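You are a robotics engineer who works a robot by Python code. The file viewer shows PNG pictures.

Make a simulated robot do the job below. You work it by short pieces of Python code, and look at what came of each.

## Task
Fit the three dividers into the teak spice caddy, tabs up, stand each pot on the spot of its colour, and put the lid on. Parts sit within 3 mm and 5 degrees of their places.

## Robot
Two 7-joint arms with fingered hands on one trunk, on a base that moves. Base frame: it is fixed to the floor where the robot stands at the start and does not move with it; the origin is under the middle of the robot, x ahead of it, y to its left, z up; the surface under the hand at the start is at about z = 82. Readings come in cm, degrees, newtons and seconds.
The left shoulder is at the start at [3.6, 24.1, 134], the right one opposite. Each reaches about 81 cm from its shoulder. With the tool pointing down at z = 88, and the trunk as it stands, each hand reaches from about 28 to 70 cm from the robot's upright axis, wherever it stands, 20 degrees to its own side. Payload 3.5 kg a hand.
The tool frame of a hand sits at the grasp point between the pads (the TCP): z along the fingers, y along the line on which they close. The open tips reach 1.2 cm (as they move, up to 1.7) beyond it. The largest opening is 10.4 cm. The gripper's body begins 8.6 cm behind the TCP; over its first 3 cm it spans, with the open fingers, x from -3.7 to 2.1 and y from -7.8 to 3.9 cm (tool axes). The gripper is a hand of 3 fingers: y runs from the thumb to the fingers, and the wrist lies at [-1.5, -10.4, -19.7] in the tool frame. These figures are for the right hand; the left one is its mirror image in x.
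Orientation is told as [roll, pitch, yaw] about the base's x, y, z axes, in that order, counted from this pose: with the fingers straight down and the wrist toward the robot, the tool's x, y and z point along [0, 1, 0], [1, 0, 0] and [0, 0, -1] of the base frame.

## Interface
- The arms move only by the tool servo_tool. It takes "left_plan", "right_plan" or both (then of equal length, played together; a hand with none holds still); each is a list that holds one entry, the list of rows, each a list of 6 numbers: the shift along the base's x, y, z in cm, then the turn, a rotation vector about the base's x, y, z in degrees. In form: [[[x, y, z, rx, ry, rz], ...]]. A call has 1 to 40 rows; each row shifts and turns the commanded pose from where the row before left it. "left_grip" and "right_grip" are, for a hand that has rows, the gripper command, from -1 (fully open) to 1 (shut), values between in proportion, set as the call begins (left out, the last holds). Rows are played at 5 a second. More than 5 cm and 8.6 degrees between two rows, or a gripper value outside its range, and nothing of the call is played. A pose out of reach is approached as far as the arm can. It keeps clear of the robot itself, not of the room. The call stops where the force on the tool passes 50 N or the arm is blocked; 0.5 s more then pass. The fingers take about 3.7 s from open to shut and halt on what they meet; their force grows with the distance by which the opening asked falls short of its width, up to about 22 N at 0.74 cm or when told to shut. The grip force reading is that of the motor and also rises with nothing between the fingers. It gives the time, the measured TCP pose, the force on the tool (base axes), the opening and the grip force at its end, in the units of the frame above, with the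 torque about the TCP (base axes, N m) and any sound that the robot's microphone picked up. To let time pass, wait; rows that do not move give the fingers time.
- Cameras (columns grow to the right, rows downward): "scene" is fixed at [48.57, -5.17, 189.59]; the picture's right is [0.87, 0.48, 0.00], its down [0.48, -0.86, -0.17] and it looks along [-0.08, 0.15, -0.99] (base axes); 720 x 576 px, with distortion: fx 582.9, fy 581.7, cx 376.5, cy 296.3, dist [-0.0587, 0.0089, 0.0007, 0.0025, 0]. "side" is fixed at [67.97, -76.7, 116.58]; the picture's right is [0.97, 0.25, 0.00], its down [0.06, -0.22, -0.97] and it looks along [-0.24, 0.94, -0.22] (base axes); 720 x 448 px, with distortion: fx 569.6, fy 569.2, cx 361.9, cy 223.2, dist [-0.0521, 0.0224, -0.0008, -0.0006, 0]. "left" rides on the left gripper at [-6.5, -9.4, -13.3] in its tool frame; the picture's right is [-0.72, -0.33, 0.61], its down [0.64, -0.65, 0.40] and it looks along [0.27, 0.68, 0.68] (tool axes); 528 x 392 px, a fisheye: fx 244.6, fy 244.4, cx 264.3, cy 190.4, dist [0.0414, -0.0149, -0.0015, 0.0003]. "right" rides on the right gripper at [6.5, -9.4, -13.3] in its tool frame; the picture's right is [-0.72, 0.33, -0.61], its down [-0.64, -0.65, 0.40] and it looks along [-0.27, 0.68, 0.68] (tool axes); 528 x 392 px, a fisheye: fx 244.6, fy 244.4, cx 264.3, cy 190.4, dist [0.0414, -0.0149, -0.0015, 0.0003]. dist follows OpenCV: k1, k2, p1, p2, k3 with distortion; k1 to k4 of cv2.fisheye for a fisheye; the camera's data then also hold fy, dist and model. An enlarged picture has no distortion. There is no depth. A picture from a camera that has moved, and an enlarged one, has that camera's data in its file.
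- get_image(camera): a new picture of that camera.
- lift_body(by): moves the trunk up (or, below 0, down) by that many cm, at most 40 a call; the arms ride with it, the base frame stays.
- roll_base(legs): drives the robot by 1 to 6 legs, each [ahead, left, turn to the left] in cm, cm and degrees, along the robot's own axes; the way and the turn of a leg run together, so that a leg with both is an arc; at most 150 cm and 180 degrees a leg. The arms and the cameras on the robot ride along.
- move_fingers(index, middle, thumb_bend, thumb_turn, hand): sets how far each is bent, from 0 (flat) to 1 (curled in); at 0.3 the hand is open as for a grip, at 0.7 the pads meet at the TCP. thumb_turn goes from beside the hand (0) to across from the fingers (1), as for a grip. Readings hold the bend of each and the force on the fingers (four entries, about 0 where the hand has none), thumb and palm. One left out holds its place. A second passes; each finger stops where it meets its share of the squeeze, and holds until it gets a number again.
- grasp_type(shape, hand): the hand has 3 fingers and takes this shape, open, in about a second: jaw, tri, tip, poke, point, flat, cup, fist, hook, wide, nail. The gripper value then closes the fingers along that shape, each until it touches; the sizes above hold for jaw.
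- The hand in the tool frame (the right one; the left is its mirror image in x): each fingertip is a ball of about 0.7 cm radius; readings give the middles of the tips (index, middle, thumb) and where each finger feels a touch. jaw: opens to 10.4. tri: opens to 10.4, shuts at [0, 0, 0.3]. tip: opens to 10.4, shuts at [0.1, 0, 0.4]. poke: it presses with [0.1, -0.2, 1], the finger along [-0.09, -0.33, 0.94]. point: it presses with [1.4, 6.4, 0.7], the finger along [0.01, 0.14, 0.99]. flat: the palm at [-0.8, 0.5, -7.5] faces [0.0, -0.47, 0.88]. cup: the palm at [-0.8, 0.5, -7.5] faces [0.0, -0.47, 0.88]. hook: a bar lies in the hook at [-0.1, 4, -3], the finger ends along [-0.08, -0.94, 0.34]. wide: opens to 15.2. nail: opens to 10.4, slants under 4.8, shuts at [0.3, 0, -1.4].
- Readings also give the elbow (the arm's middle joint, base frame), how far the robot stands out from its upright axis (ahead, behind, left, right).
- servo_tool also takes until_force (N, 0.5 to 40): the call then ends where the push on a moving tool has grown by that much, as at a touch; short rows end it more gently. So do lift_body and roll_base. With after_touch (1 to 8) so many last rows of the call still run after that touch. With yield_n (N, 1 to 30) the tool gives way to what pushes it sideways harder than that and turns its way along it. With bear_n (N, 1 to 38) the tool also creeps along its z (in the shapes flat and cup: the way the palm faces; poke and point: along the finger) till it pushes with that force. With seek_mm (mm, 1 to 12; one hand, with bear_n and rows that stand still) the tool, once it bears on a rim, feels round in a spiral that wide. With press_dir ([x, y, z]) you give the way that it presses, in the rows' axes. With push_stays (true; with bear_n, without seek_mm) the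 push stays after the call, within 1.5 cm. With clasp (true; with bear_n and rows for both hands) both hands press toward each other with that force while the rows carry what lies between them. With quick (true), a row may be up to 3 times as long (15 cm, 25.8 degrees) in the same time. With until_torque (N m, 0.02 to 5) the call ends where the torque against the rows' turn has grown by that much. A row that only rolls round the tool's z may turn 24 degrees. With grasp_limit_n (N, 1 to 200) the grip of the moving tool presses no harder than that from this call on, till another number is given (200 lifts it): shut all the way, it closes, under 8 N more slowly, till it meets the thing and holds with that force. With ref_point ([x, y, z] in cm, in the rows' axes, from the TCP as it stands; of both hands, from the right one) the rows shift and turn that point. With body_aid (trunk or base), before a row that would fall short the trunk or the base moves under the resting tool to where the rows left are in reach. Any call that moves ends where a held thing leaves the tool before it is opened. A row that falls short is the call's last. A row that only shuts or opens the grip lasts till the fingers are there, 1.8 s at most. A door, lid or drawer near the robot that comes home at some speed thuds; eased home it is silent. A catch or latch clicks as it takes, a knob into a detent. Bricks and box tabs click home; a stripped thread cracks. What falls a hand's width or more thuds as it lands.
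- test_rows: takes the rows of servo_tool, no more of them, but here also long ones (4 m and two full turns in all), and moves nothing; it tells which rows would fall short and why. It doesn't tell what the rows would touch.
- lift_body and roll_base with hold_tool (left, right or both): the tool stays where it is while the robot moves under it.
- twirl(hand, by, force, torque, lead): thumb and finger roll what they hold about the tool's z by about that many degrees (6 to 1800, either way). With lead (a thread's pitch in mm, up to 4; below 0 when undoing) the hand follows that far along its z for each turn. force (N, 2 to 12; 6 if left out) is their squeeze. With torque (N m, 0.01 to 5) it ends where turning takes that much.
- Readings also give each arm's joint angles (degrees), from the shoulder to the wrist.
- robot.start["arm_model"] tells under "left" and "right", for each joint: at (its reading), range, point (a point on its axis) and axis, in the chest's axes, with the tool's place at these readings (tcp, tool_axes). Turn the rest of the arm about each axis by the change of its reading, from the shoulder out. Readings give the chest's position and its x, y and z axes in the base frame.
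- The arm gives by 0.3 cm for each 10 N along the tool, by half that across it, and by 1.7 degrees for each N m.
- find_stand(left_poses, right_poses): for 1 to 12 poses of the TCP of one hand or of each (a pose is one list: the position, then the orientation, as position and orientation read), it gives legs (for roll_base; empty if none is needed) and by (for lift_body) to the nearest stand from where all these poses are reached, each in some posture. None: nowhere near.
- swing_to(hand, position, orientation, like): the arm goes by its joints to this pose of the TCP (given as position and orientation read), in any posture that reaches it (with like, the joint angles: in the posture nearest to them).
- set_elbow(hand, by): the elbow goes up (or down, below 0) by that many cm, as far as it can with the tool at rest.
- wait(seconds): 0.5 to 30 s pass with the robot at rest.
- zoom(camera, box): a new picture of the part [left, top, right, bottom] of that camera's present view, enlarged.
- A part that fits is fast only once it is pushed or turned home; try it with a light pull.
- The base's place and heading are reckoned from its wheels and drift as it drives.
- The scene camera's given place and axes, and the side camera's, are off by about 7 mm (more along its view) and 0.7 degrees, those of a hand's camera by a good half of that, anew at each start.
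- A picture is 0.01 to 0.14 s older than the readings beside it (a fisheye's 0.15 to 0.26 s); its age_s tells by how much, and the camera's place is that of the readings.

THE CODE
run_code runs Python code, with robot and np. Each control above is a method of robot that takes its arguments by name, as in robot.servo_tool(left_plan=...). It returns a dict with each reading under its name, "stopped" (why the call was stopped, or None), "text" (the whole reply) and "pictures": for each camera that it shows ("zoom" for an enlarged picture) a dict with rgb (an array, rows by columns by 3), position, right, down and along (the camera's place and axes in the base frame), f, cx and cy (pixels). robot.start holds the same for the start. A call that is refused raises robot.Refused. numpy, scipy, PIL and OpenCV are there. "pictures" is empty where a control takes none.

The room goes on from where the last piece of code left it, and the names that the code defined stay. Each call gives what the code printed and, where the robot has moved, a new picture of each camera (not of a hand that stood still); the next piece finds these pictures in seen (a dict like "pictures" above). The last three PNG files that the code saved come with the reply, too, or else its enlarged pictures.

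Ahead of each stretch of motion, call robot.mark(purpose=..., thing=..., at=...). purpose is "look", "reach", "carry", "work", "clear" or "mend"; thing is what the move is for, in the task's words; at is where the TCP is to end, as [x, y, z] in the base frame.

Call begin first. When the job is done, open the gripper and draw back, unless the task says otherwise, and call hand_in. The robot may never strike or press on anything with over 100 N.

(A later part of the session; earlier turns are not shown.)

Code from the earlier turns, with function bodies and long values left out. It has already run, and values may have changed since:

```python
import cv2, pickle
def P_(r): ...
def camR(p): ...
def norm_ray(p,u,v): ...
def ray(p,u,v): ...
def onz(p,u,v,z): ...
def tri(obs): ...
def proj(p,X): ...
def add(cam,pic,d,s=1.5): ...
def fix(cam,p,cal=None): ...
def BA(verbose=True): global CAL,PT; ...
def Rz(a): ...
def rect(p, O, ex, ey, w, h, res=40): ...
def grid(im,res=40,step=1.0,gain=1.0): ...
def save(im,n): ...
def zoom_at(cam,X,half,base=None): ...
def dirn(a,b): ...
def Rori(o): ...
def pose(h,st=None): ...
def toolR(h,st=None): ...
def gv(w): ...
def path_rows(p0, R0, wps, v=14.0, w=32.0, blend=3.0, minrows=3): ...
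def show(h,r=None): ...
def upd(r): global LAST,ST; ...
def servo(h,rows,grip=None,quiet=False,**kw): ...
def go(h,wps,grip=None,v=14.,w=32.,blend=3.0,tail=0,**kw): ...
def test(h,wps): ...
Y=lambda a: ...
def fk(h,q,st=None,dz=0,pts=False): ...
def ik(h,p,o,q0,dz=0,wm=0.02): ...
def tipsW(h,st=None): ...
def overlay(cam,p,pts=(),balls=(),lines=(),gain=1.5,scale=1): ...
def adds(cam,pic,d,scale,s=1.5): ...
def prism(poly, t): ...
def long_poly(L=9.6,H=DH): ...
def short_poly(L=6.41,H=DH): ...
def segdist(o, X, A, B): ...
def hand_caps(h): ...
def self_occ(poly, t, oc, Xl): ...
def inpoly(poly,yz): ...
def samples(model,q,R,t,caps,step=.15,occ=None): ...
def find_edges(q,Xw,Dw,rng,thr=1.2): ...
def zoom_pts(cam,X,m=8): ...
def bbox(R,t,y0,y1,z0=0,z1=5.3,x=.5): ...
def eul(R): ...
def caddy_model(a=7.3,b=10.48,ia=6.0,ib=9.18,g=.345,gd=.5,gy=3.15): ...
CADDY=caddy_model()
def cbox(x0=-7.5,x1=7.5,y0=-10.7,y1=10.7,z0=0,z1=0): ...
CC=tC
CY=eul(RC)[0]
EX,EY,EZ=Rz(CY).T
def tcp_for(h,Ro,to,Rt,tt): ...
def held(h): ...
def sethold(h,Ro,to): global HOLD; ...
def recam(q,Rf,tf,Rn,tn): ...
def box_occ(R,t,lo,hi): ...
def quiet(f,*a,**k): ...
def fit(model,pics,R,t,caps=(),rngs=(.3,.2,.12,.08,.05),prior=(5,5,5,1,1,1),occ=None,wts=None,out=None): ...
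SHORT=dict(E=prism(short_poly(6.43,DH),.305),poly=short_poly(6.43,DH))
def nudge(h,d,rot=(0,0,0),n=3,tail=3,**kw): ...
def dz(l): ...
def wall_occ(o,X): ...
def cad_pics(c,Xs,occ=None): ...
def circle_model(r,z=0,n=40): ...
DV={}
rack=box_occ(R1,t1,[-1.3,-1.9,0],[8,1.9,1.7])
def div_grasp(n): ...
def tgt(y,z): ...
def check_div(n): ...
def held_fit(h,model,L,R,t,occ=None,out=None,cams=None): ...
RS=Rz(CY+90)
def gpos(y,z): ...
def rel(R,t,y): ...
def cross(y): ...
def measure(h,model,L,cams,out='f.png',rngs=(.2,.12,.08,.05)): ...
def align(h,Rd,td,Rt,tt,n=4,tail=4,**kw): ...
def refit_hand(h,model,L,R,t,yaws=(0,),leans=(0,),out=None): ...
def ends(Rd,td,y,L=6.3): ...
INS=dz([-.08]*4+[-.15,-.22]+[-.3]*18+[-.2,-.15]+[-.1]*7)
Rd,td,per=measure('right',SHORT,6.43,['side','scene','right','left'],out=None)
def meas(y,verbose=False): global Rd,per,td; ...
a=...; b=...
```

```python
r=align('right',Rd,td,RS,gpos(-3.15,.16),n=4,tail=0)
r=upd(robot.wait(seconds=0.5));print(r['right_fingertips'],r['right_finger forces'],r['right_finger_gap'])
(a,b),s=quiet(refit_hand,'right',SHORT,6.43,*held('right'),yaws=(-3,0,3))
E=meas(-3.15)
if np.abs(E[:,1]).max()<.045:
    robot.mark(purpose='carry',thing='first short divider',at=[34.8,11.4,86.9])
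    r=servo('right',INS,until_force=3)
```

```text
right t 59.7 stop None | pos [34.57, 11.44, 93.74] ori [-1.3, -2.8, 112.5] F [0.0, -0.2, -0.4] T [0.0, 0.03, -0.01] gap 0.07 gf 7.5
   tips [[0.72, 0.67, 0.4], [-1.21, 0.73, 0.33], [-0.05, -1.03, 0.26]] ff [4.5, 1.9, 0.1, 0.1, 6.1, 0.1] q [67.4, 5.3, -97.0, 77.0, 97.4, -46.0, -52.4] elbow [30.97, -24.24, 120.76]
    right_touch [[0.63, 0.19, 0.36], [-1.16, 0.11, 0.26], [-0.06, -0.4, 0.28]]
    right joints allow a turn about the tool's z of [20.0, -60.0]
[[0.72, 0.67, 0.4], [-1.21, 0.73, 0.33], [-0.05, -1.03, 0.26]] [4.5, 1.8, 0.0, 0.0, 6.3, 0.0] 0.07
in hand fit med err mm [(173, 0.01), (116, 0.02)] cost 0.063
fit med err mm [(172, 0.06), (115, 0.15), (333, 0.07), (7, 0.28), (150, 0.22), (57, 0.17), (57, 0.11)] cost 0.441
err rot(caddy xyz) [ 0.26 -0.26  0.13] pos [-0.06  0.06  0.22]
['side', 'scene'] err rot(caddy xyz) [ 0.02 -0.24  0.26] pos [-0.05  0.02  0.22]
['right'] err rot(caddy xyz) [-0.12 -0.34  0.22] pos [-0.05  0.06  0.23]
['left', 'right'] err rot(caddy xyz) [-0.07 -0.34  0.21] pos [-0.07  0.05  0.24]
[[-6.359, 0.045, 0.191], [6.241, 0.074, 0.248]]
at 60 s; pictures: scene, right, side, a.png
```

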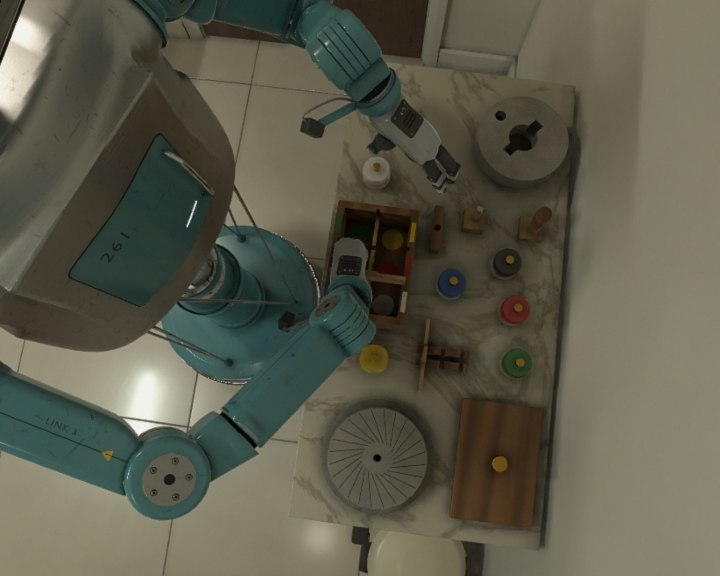

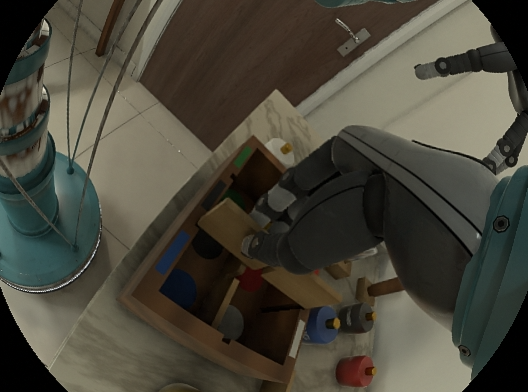

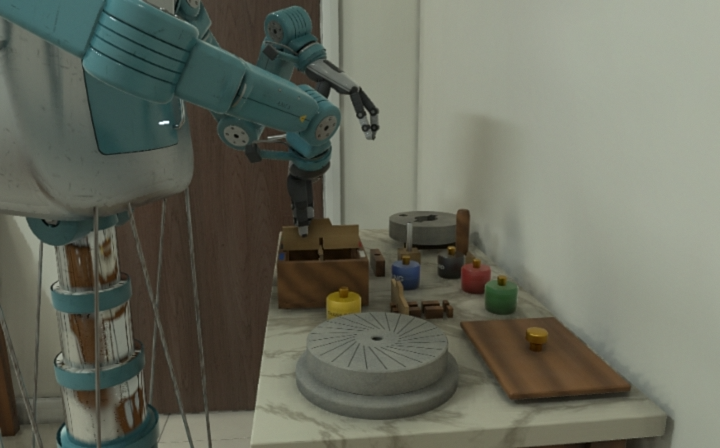

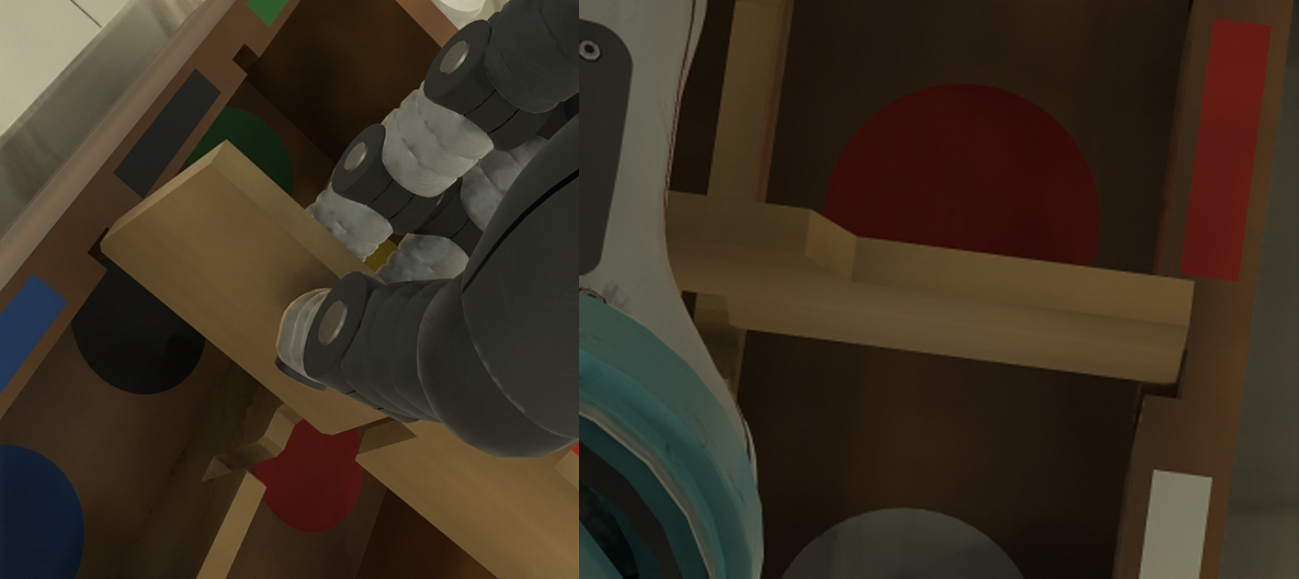

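```python
robot.mark(purpose='carry',thing='first short divider',at=[34.6,11.4,86.9])
d=Rz(CY)@np.array([.04,-.035,-.16])/2
r=servo('right',[[float(d[0]),float(d[1]),float(d[2]),0,0,-.07]]*2+dz([-.07]*6),until_force=2)
r=upd(robot.wait(seconds=0.5));print(r['right_fingertips'],r['right_mean force'])
(a,b),s=quiet(refit_hand,'right',SHORT,6.43,*held('right'),yaws=(-3,0,3))
E=meas(-3.15)
```

```text
right t 62.2 stop None | pos [34.76, 11.33, 93.15] ori [-1.3, -2.8, 112.4] F [0.1, -0.1, -0.6] T [0.02, -0.01, -0.01] gap 0.11 gf 7.9
   tips [[0.72, 0.67, 0.4], [-1.21, 0.73, 0.33], [-0.05, -1.03, 0.26]] ff [4.6, 1.9, 0.0, 0.0, 6.5, 0.0] q [66.7, 5.1, -96.9, 76.0, 97.5, -45.9, -53.4] elbow [30.49, -24.16, 120.29]
    right_touch [[0.65, 0.21, 0.45], [-1.08, 0.2, 0.33], [0.0, -0.35, 0.28]]
    right joints allow a turn about the tool's z of [20.0, -50.0]
[[0.72, 0.67, 0.4], [-1.21, 0.73, 0.33], [-0.05, -1.03, 0.26]] [0.28, 0.48, -0.13]
in hand fit med err mm [(150, 0.01), (84, 0.03)] cost 0.081
fit med err mm [(150, 0.09), (82, 0.14), (328, 0.07), (6, 0.23), (142, 0.27), (89, 0.05), (56, 0.08)] cost 0.428
err rot(caddy xyz) [-0.27 -0.18  0.25] pos [ 0.02  0.   -0.34]
['side', 'scene'] err rot(caddy xyz) [-0.53 -0.2   0.31] pos [ 0.02 -0.04 -0.34]
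['right'] err rot(caddy xyz) [-0.61 -0.26  0.34] pos [ 0.03  0.   -0.33]
['left', 'right'] err rot(caddy xyz) [-0.56 -0.27  0.33] pos [ 0.02 -0.01 -0.32]
[[-6.283, -0.026, -0.363], [6.317, 0.03, -0.323]]
at 63 s; pictures: scene, right, side, a.png
```

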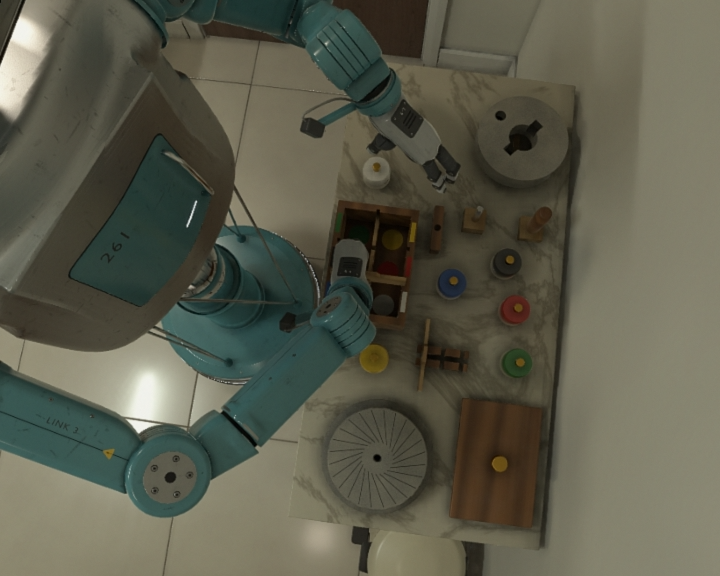

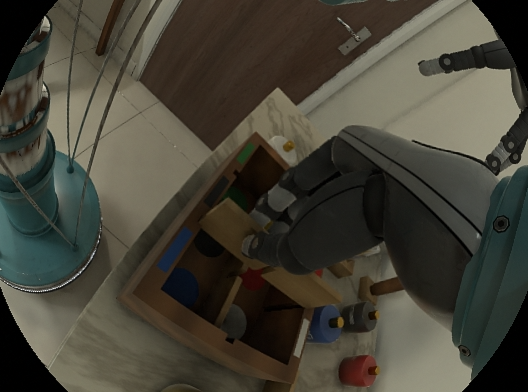

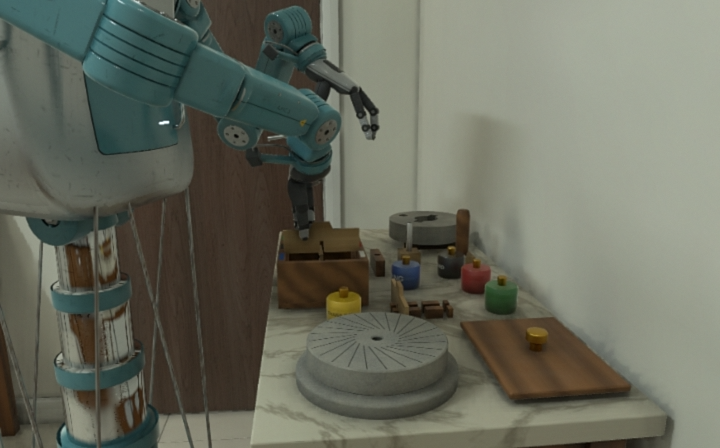

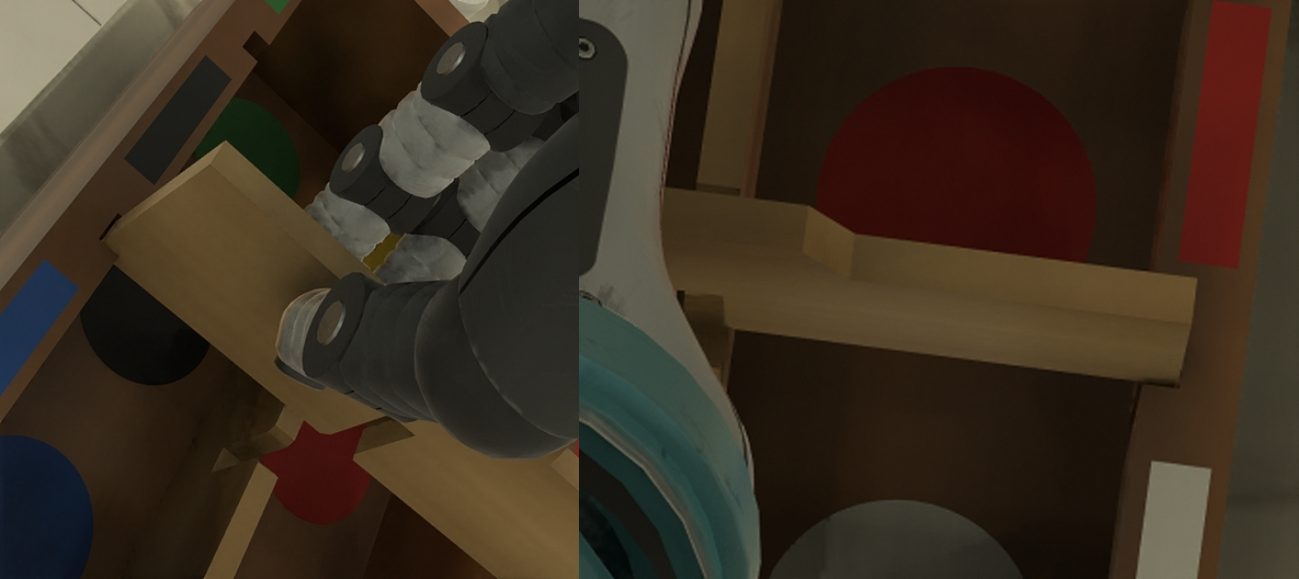

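```python
r=servo('right',dz([-.15,-.22]+[-.3]*18+[-.2,-.15]+[-.1]*6),until_force=3.5)
def seated(y):
    R,t=held('right');R=RS;t=np.r_[gpos(y,0)[:2],t[2]+.15]
    pp=cad_pics('right',[bbox(R,t,-6.5,6.5)])+cad_pics('scene',[bbox(R,t,-6.5,6.5)])+cad_pics('left',[bbox(R,t,-6.5,6.5)])
    lo=box_occ(Rz(CY),CC,[-.4,-9.6,-6.6],[.4,9.6,-2.5]);lo2=box_occ(Rz(CY),CC,[-.4,-2,-6.6],[.4,2,-1.15])
    R,t=fit(SHORT,pp,R,t,hand_caps('right'),occ=lambda o,X:wall_occ(o,X)|lo(o,X)|lo2(o,X),out='f.png',prior=(1,1,.3,.05,.05,1));rel(R,t,y)
seated(-3.15)
```

```text
right t 68.6 stop stopped in row 27 (right hand): the force on the tool changed by as much as was asked; the commanded pose now lies on the row's line, as far along as the tool got | pos [34.51, 11.33, 86.85] ori [-1.3, -2.8, 112.5] F [-0.3, 0.5, 1.1] T [0.03, 0.01, -0.01] gap 0.13 gf 7.6
   tips [[0.72, 0.67, 0.4], [-1.21, 0.73, 0.33], [-0.05, -1.03, 0.26]] ff [4.7, 2.0, 0.0, 0.1, 6.8, 0.1] q [59.3, 1.2, -97.3, 63.4, 99.5, -44.0, -64.9] elbow [28.63, -21.87, 117.07]
    right_touch [[0.69, 0.22, 0.42], [-1.04, 0.17, 0.36], [0.01, -0.33, 0.25]]
    right joints allow a turn about the tool's z of [10.0, -40.0]
    stopped in row 27 (right hand) the force on the tool changed by as much as was asked; the commanded pose now lies on the row's line, as far along as the tool got
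right caddy seen [20.42  0.02 -0.05] [-0.08 -0.22 -0.08] fit med err mm [(262, 0.02), (335, 0.02)] cost 0.044
scene caddy seen [20.45  0.    0.  ] [-0.02  0.03  0.  ] fit med err mm [(459, 0.03), (257, 0.04)] cost 0.207
left caddy seen [20.41  0.18 -0.08] [0.   0.06 0.11] fit med err mm [(614, 0.06), (485, 0.08)] cost 0.234
fit med err mm [(38, 0.07), (117, 0.03), (54, 0.08)] cost 0.208
err rot(caddy xyz) [-0.58  0.2   0.03] pos [ 0.03 -0.02 -6.59]
at 69 s; pictures: scene, right, side, f.png
```

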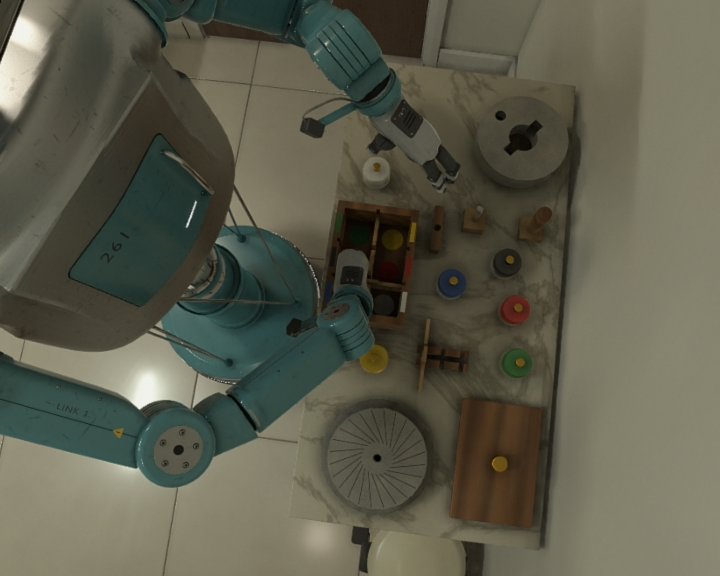

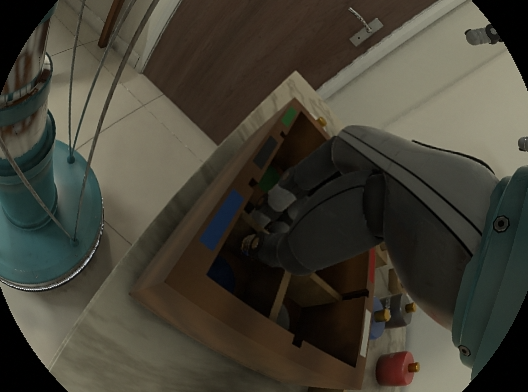

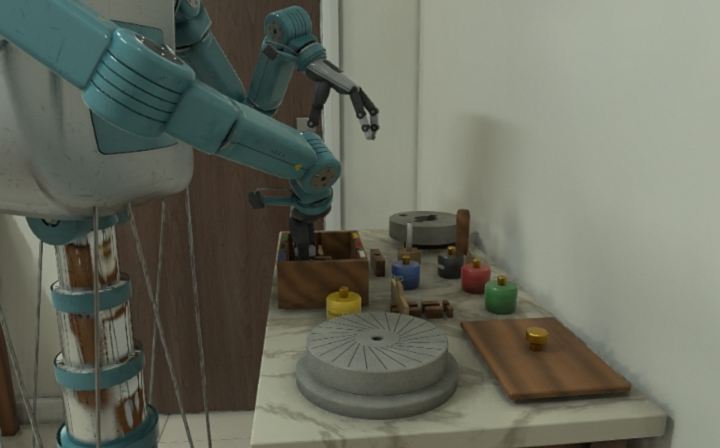

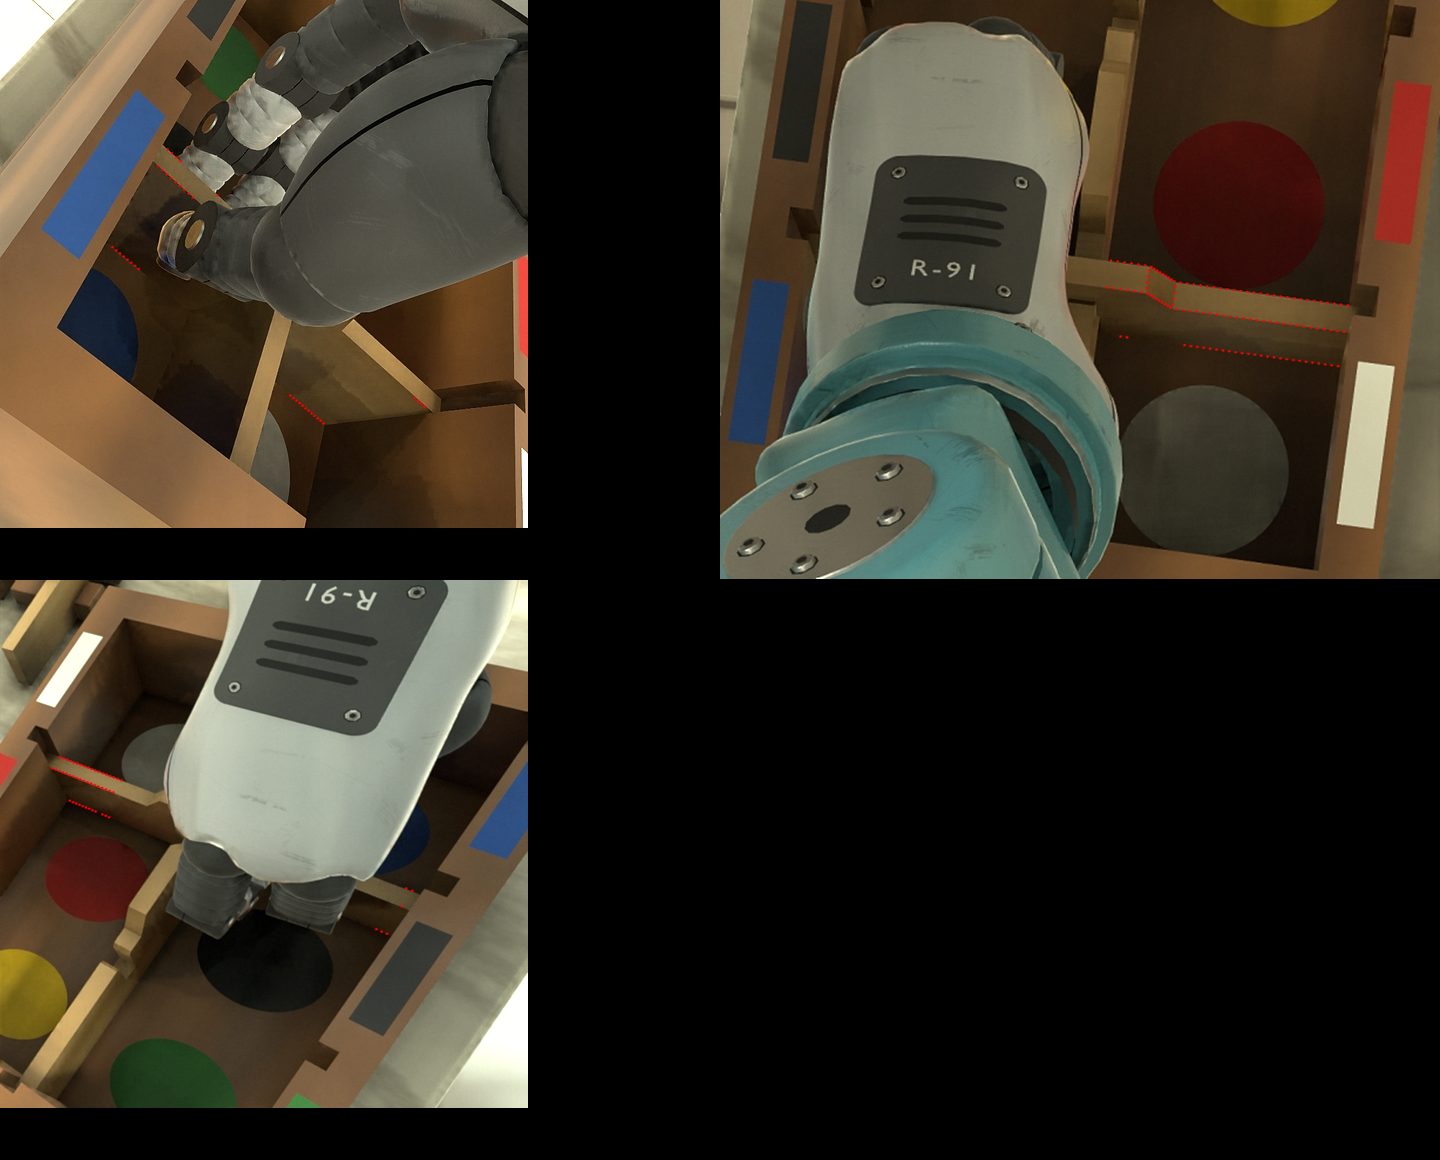

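```python
p0,R0=pose('right')
R,t=DV['d1'];B=bbox(R,t,-6.5,6.5)
a,b=fit(SHORT,[zoom_pts('scene',B),zoom_pts('side',B)],R,t,occ=rack,rngs=(.2,.12,.08),prior=(.05,2,2,.3,.3,.01));print(eul(a),b,t)
DV['d1']=(Rz(eul(a)[0]),b)
g,o=div_grasp('d1');o=[0,-3,eul(a)[0]+.5]
robot.mark(purpose='clear',thing='first short divider',at=[float(x) for x in p0+[0,0,6.5]])
r=servo('right',[[0.]*6]*2,grip=gv(1.7))
robot.mark(purpose='reach',thing='second short divider',at=[float(x) for x in g])
r=go('right',[(p0+[0,0,7],R0),(np.r_[g[:2],93.2],o),(g+[0,0,2.3],o)],v=11,w=36,blend=2.7)
r=upd(robot.wait(seconds=0.5))
a,b=check_div('d1')
```

```text
fit med err mm [(324, 0.04), (268, 0.05)] cost 0.432
[20.88  0.05 -0.06] [52.22  5.85 82.  ] [52.22  5.85 82.05]
right t 69.9 stop None | pos [34.51, 11.33, 86.81] ori [-1.3, -2.8, 112.5] F [0.0, 0.3, -0.4] T [-0.01, 0.0, -0.01] gap 1.52 gf 0.1
   tips [[0.55, 1.62, 0.46], [-1.09, 1.51, 0.4], [-0.01, -1.55, 0.3]] ff [0.0, 0.0, 0.0, 0.0, 0.0, 0.0] q [59.2, 1.1, -97.3, 63.3, 99.5, -44.0, -64.9] elbow [28.77, -21.72, 117.0]
    right_mean force [-0.04, -0.18, 0.4]
    right joints allow a turn about the tool's z of [10.0, -40.0]
right t 74.6 stop None | pos [51.35, 8.51, 87.91] ori [0.0, -2.6, 21.1] F [0.3, -0.2, 0.3] T [0.0, 0.0, 0.02] gap 1.51 gf 0.0
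   tips [[0.55, 1.62, 0.46], [-1.09, 1.51, 0.4], [-0.01, -1.55, 0.3]] ff [0.0, 0.1, 0.1, 0.0, 0.0, 0.0] q [55.7, -2.7, -87.6, 57.7, 20.6, -49.3, 60.9] elbow [27.61, -19.57, 116.07]
    right joints allow a turn about the tool's z of [40.0, -30.0]
fit med err mm [(175, 0.04)] cost 0.223
hand cam [21.    0.21  0.11] [-0.18  0.08  0.13]
tcp rel [0.13 2.79 5.93] [0.3  2.72 5.79] tips [[ 1.94  3.27  5.41]
 [ 1.83  1.63  5.46]
 [-1.23  2.71  5.41]]
at 75 s; pictures: scene, right, side, f.png, a.png
```

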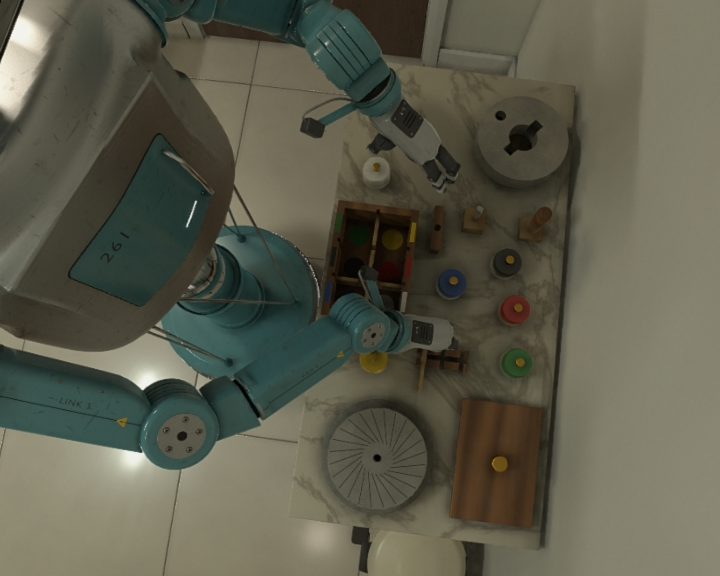

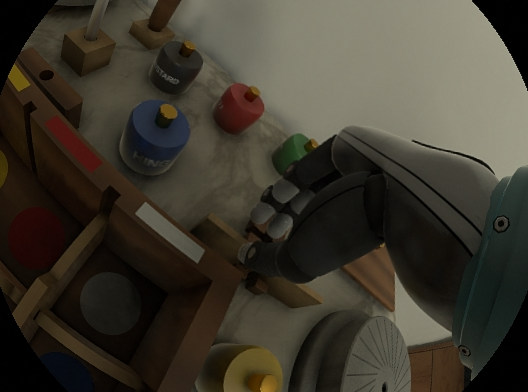

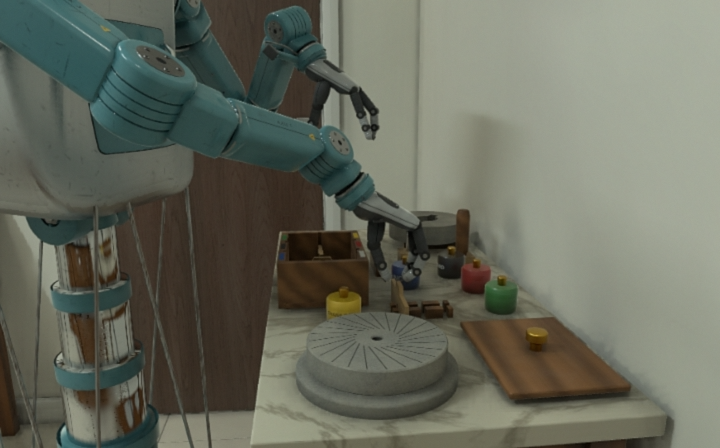

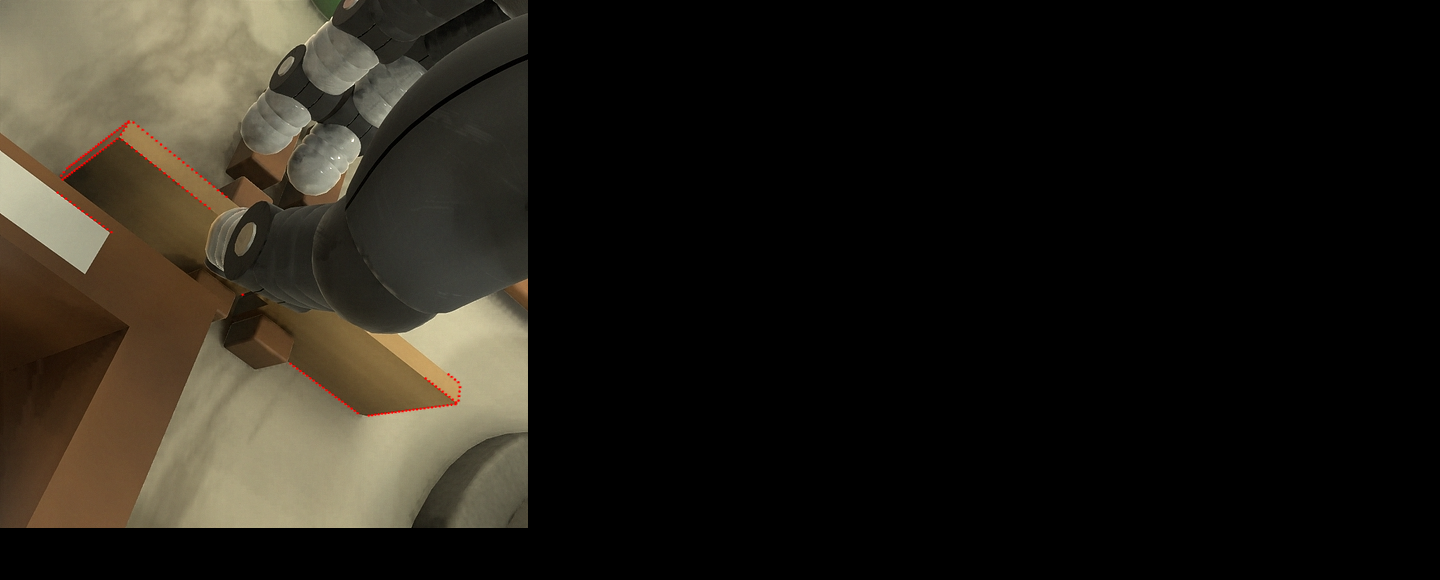

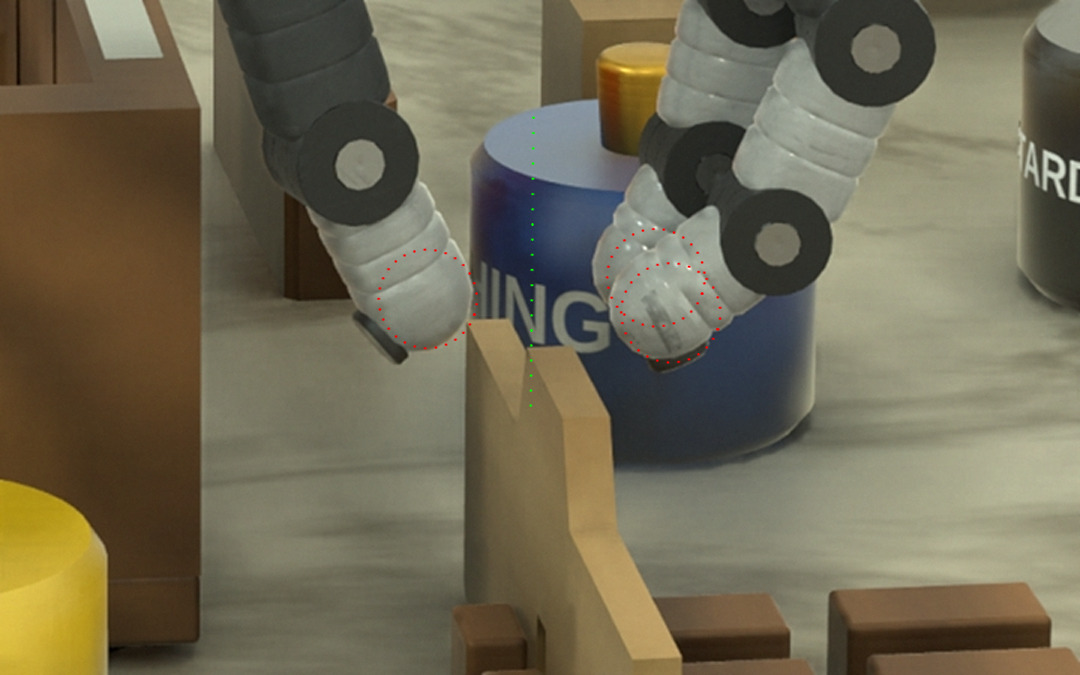

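```python
p0,R0=pose('right');R1=DV['d1'][0]
r=go('right',[(p0+R1@[0,.3,-2.6],R0)],v=3.5)
r=servo('right',[[0.]*6]*4,grip=1,grasp_limit_n=8)
pE,oE=tgt(3.15,-6.9)
robot.mark(purpose='carry',thing='second short divider',at=[float(x) for x in pE])
if r['right_finger forces'][4]>4:
    r=servo('right',dz([.2,.4,.5,.5,.5,.5,.5]),until_force=6)
    R,t=refit_hand('right',SHORT,6.43,R1,DV['d1'][1]+[0,0,3.1],yaws=(-6,-3,0,3,6),out='f.png');print(eul(R),t,(pose('right')[0]-t)@R)
```

```text
right t 76.7 stop None | pos [51.34, 8.7, 85.24] ori [0.1, -2.6, 21.1] F [1.7, -1.2, 0.9] T [0.06, 0.15, 0.05] gap 1.55 gf 0.1
   tips [[0.55, 1.62, 0.46], [-1.09, 1.51, 0.4], [-0.14, -1.58, 0.28]] ff [0.0, 0.0, 0.0, 0.0, 2.4, 0.1] q [53.5, -5.9, -87.9, 49.5, 19.2, -43.9, 60.4] elbow [26.76, -18.16, 115.24]
    right_touch [None, None, [0.86, -4.21, -4.84]]
    right joints allow a turn about the tool's z of [30.0, -20.0]
right t 78.5 stop None | pos [51.27, 8.72, 85.24] ori [0.0, -2.7, 21.0] F [-0.4, 0.1, 0.6] T [-0.01, 0.02, 0.01] gap 0.09 gf 7.9
   tips [[0.49, 0.75, 0.38], [-1.13, 0.85, 0.37], [0.01, -0.86, 0.34]] ff [4.7, 2.8, 0.0, 0.0, 7.6, 0.0] q [53.3, -6.0, -88.0, 49.4, 18.9, -43.9, 60.6] elbow [26.59, -17.95, 115.36]
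    right_mean force [0.3, -0.15, 0.64]
    right_touch [[0.52, 0.25, 0.39], [-1.13, 0.17, 0.38], [-0.04, -0.44, 0.27]]
    right joints allow a turn about the tool's z of [30.0, -20.0]
right t 80.4 stop None | pos [51.28, 8.7, 88.47] ori [0.0, -2.7, 21.0] F [-0.3, 0.0, -0.2] T [0.02, 0.01, -0.01] gap 0.08 gf 8.1
   tips [[0.49, 0.75, 0.38], [-1.13, 0.85, 0.37], [0.01, -0.86, 0.34]] ff [5.1, 2.6, 0.1, 0.0, 7.4, 0.0] q [56.7, -2.7, -88.6, 58.5, 21.4, -49.8, 61.8] elbow [28.03, -19.8, 116.32]
    right_touch [[0.47, 0.13, 0.44], [-0.96, 0.22, 0.37], [0.01, -0.37, 0.33]]
    right joints allow a turn about the tool's z of [40.0, -30.0]
fit med err mm [(231, 0.01)] cost 0.064
[20.5  -0.18  2.65] [52.16  5.76 85.05] [0.21 3.21 3.28]
at 80 s; pictures: scene, right, side, f.png
```

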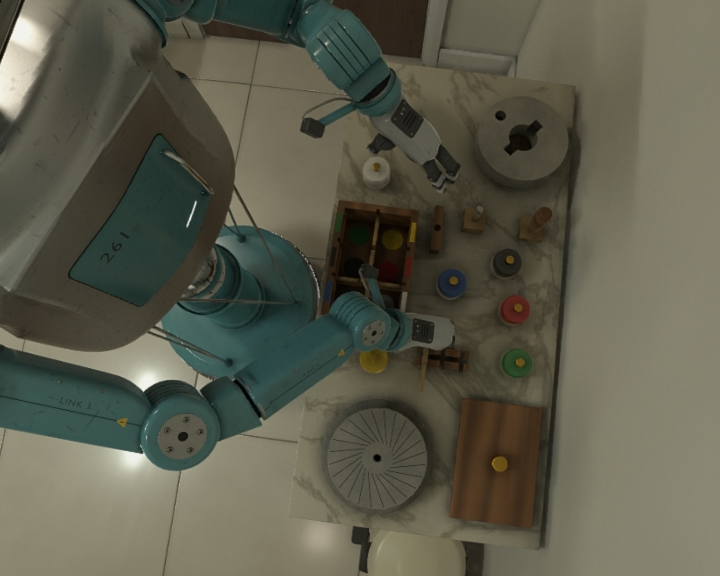

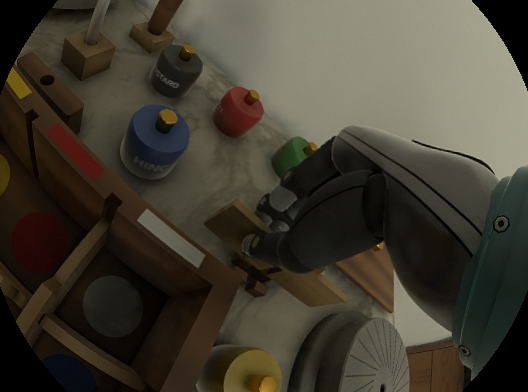

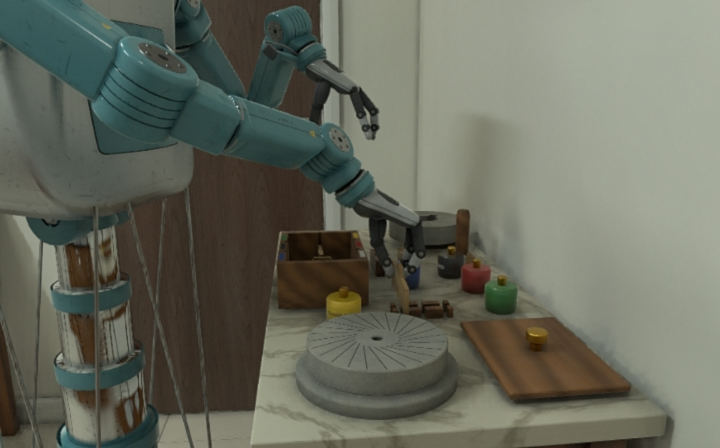

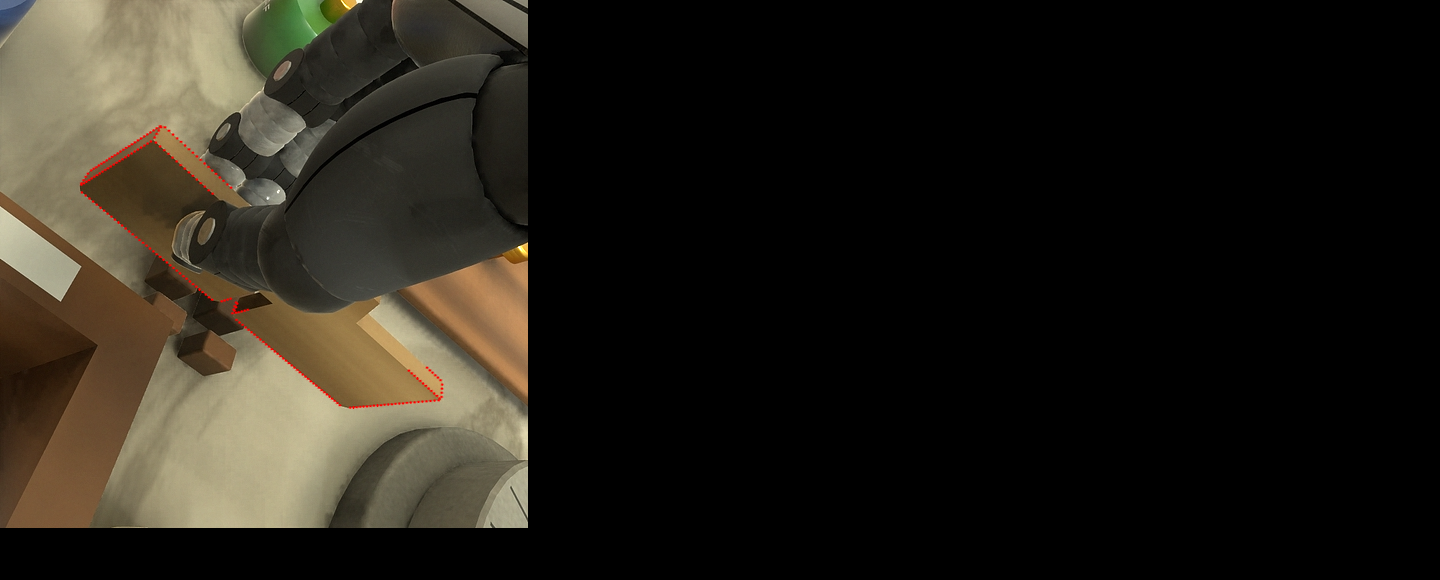

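```python
def recaddy():
    global CC,CY,EX,EY,EZ,RS
    cp=[zoom_pts('scene',cbox(y0=0),5),zoom_pts('scene',cbox(y1=0),5)]
    (Rf,tf),s=quiet(fit,CADDY,cp,Rz(CY),CC,hand_caps('left')+hand_caps('right'),prior=(.0005,.0005,2,1,1,.002),rngs=(.4,.25,.15,.08,.05))
    print('caddy moved',round(eul(Rf)[0]-CY,2),tf-CC,s.strip())
    CC=tf;CY=eul(Rf)[0];EX,EY,EZ=Rz(CY).T;RS=Rz(CY+90)
CC0,CY0=CC.copy(),CY
recaddy()
pT,RT=tcp_for('right',R,t,RS,gpos(3.15,.55)+[-.05,-.28,0]);p0,R0=pose('right');print(pT,RT.as_euler('xyz',degrees=True))
WP=[(np.r_[p0[:2],pT[2]+1.8],R0),(pT+[0,0,1.6],RT),(pT,RT)]
tx=robot.test_rows(right_plan=[path_rows(p0,R0,WP,v=10,w=30,blend=2)+dz([-7.2])])['text'];print(tx)
if 'every row' in tx:
    r=go('right',WP,v=10,w=30,blend=2)
    r=upd(robot.wait(seconds=0.5))
    (a,b),s=quiet(refit_hand,'right',SHORT,6.43,*held('right'),yaws=(-9,-6,-3,0,3,6,9))
    E=meas(3.15,True)
```

```text
caddy moved 0.03 [-0.02  0.04 -0.  ] fit med err mm [(499, 0.03), (258, 0.02)] cost 0.14
[32.02 17.21 93.74] [ -2.65  -2.49 111.09]
every row is in reach
right fingertips at the last pose, as now bent (base frame): [[31.3, 17.8, 86.1], [32.7, 18.4, 86.2], [32.3, 16.4, 86.2]]
right t 85.4 stop None | pos [31.88, 17.26, 93.79] ori [-2.4, -2.9, 111.4] F [0.2, -0.6, -0.1] T [-0.03, -0.02, -0.02] gap 0.24 gf 7.9
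   tips [[0.56, 0.75, 0.41], [-1.17, 0.65, 0.28], [0.08, -0.91, 0.32]] ff [4.8, 2.7, 0.1, 0.0, 7.4, 0.1] q [63.1, -3.2, -93.9, 73.4, 87.0, -46.5, -43.8] elbow [29.8, -19.68, 118.92]
    right_touch [[0.59, 0.21, 0.39], [-1.05, 0.13, 0.23], [0.11, -0.45, 0.29]]
    right joints allow a turn about the tool's z of [100.0, -40.0]
in hand fit med err mm [(136, 0.01), (61, 0.01)] cost 0.051
right caddy seen [20.29  0.09 -0.03] [-0.08 -0.25  0.01] fit med err mm [(270, 0.03), (510, 0.03)] cost 0.08
side caddy seen [20.48  0.1  -0.01] [-0.    0.   -0.01] fit med err mm [(663, 0.03)] cost 0.096
scene caddy seen [20.48 -0.    0.  ] [ 0.01 -0.04  0.  ] fit med err mm [(220, 0.07), (296, 0.05)] cost 0.358
left caddy seen [20.43  0.34  0.15] [0.04 0.03 0.11] fit med err mm [(478, 0.04), (247, 0.04)] cost 0.113
fit med err mm [(135, 0.03), (63, 0.06), (330, 0.06), (20, 0.13), (184, 0.07), (39, 0.27), (65, 0.09)] cost 0.382

err rot(caddy xyz) [-0.73 -4.13 -1.63] pos [0.12 0.01 1.  ]
['side', 'scene'] err rot(caddy xyz) [-0.72 -4.08 -1.52] pos [0.13 0.   1.  ]
['right'] err rot(caddy xyz) [-0.79 -4.24 -1.58] pos [0.12 0.01 1.01]
['left', 'right'] err rot(caddy xyz) [-0.85 -4.31 -1.64] pos [0.11 0.   1.01]
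[[-6.16, 0.186, 0.54], [6.402, -0.167, 1.45]]
at 86 s; pictures: scene, right, side, a.png
```

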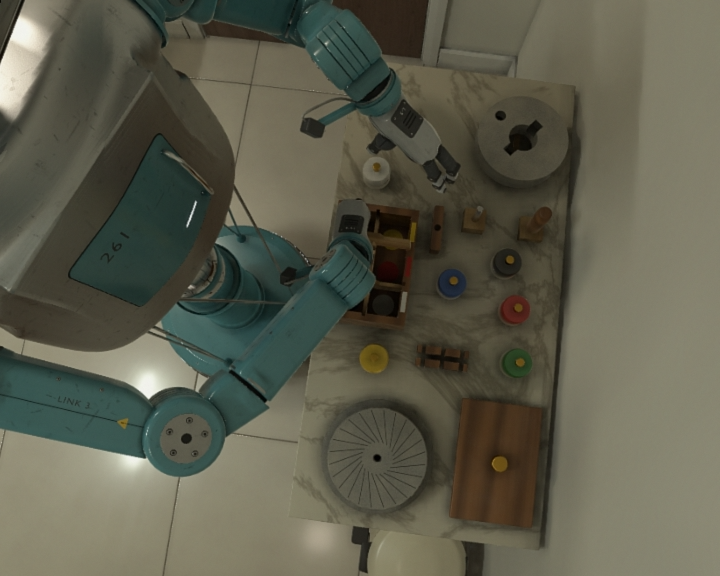

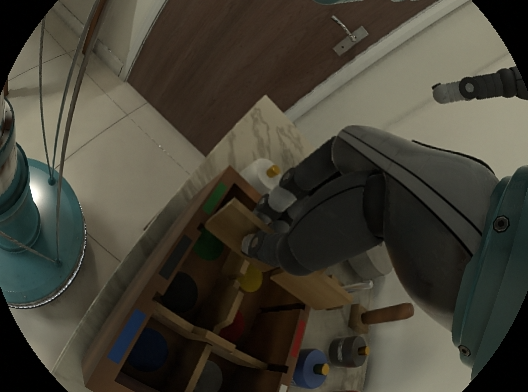

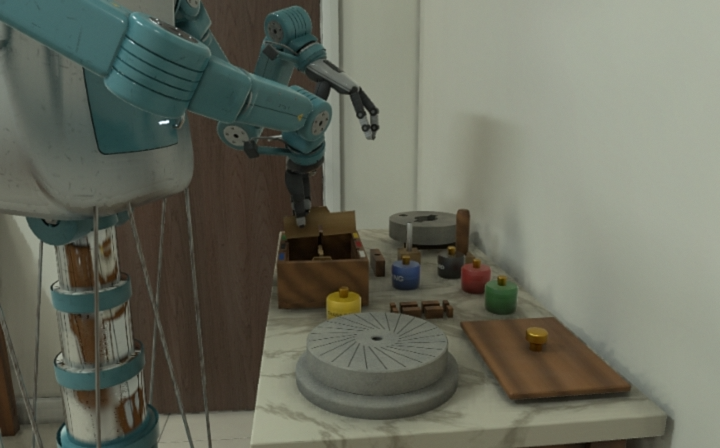

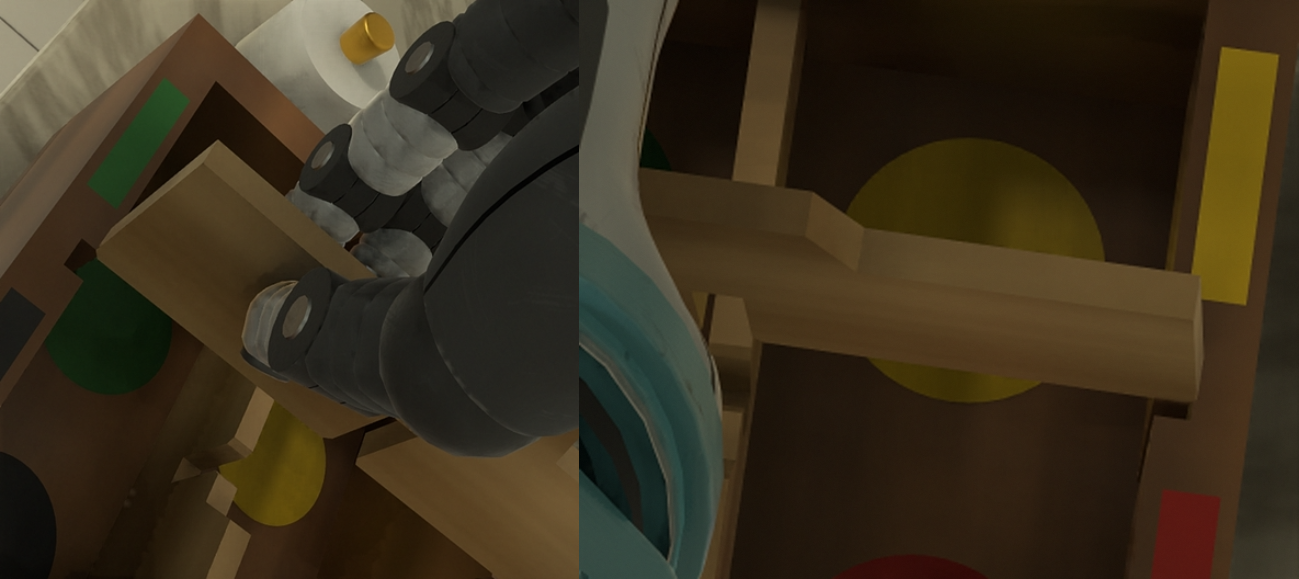

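```python
r=align('right',Rd,td,RS,gpos(3.15,.22),n=5,tail=0)
r=upd(robot.wait(seconds=0.5));print(r['right_fingertips'],r['right_finger forces'],r['right_finger_gap'])
(a,b),s=quiet(refit_hand,'right',SHORT,6.43,*held('right'),yaws=(-6,-3,0,3,6))
E=meas(3.15)
```

```text
right t 87.3 stop None | pos [32.2, 17.21, 93.36] ori [1.8, -3.3, 112.6] F [0.0, 0.0, -0.6] T [0.0, 0.03, -0.01] gap 0.19 gf 7.8
   tips [[0.56, 0.75, 0.41], [-1.05, 0.67, 0.36], [0.19, -1.06, 0.29]] ff [4.7, 2.2, 0.0, 0.0, 6.9, 0.0] q [61.7, -5.5, -91.6, 66.4, 93.1, -51.0, -51.2] elbow [28.97, -18.23, 118.53]
    right_touch [[0.59, 0.14, 0.35], [-1.17, 0.23, 0.35], [0.13, -0.4, 0.4]]
    right joints allow a turn about the tool's z of [110.0, -30.0]
[[0.56, 0.75, 0.41], [-1.05, 0.67, 0.36], [0.19, -1.06, 0.29]] [4.8, 2.1, 0.0, 0.0, 6.9, 0.1] 0.19
in hand fit med err mm [(163, 0.01), (108, 0.02)] cost 0.055
fit med err mm [(167, 0.04), (109, 0.04), (347, 0.07), (1, 0.21), (128, 0.06), (92, 0.34), (36, 0.1)] cost 0.345
err rot(caddy xyz) [-0.53  1.01  0.77] pos [0.04 0.06 0.13]
['side', 'scene'] err rot(caddy xyz) [-0.44  1.03  0.73] pos [0.04 0.07 0.13]
['right'] err rot(caddy xyz) [-0.51  0.96  0.77] pos [0.04 0.05 0.15]
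['left', 'right'] err rot(caddy xyz) [-0.71  0.89  0.74] pos [0.02 0.05 0.14]
[[-6.262, -0.027, 0.245], [6.335, 0.141, 0.023]]
at 88 s; pictures: scene, right, side, a.png
```

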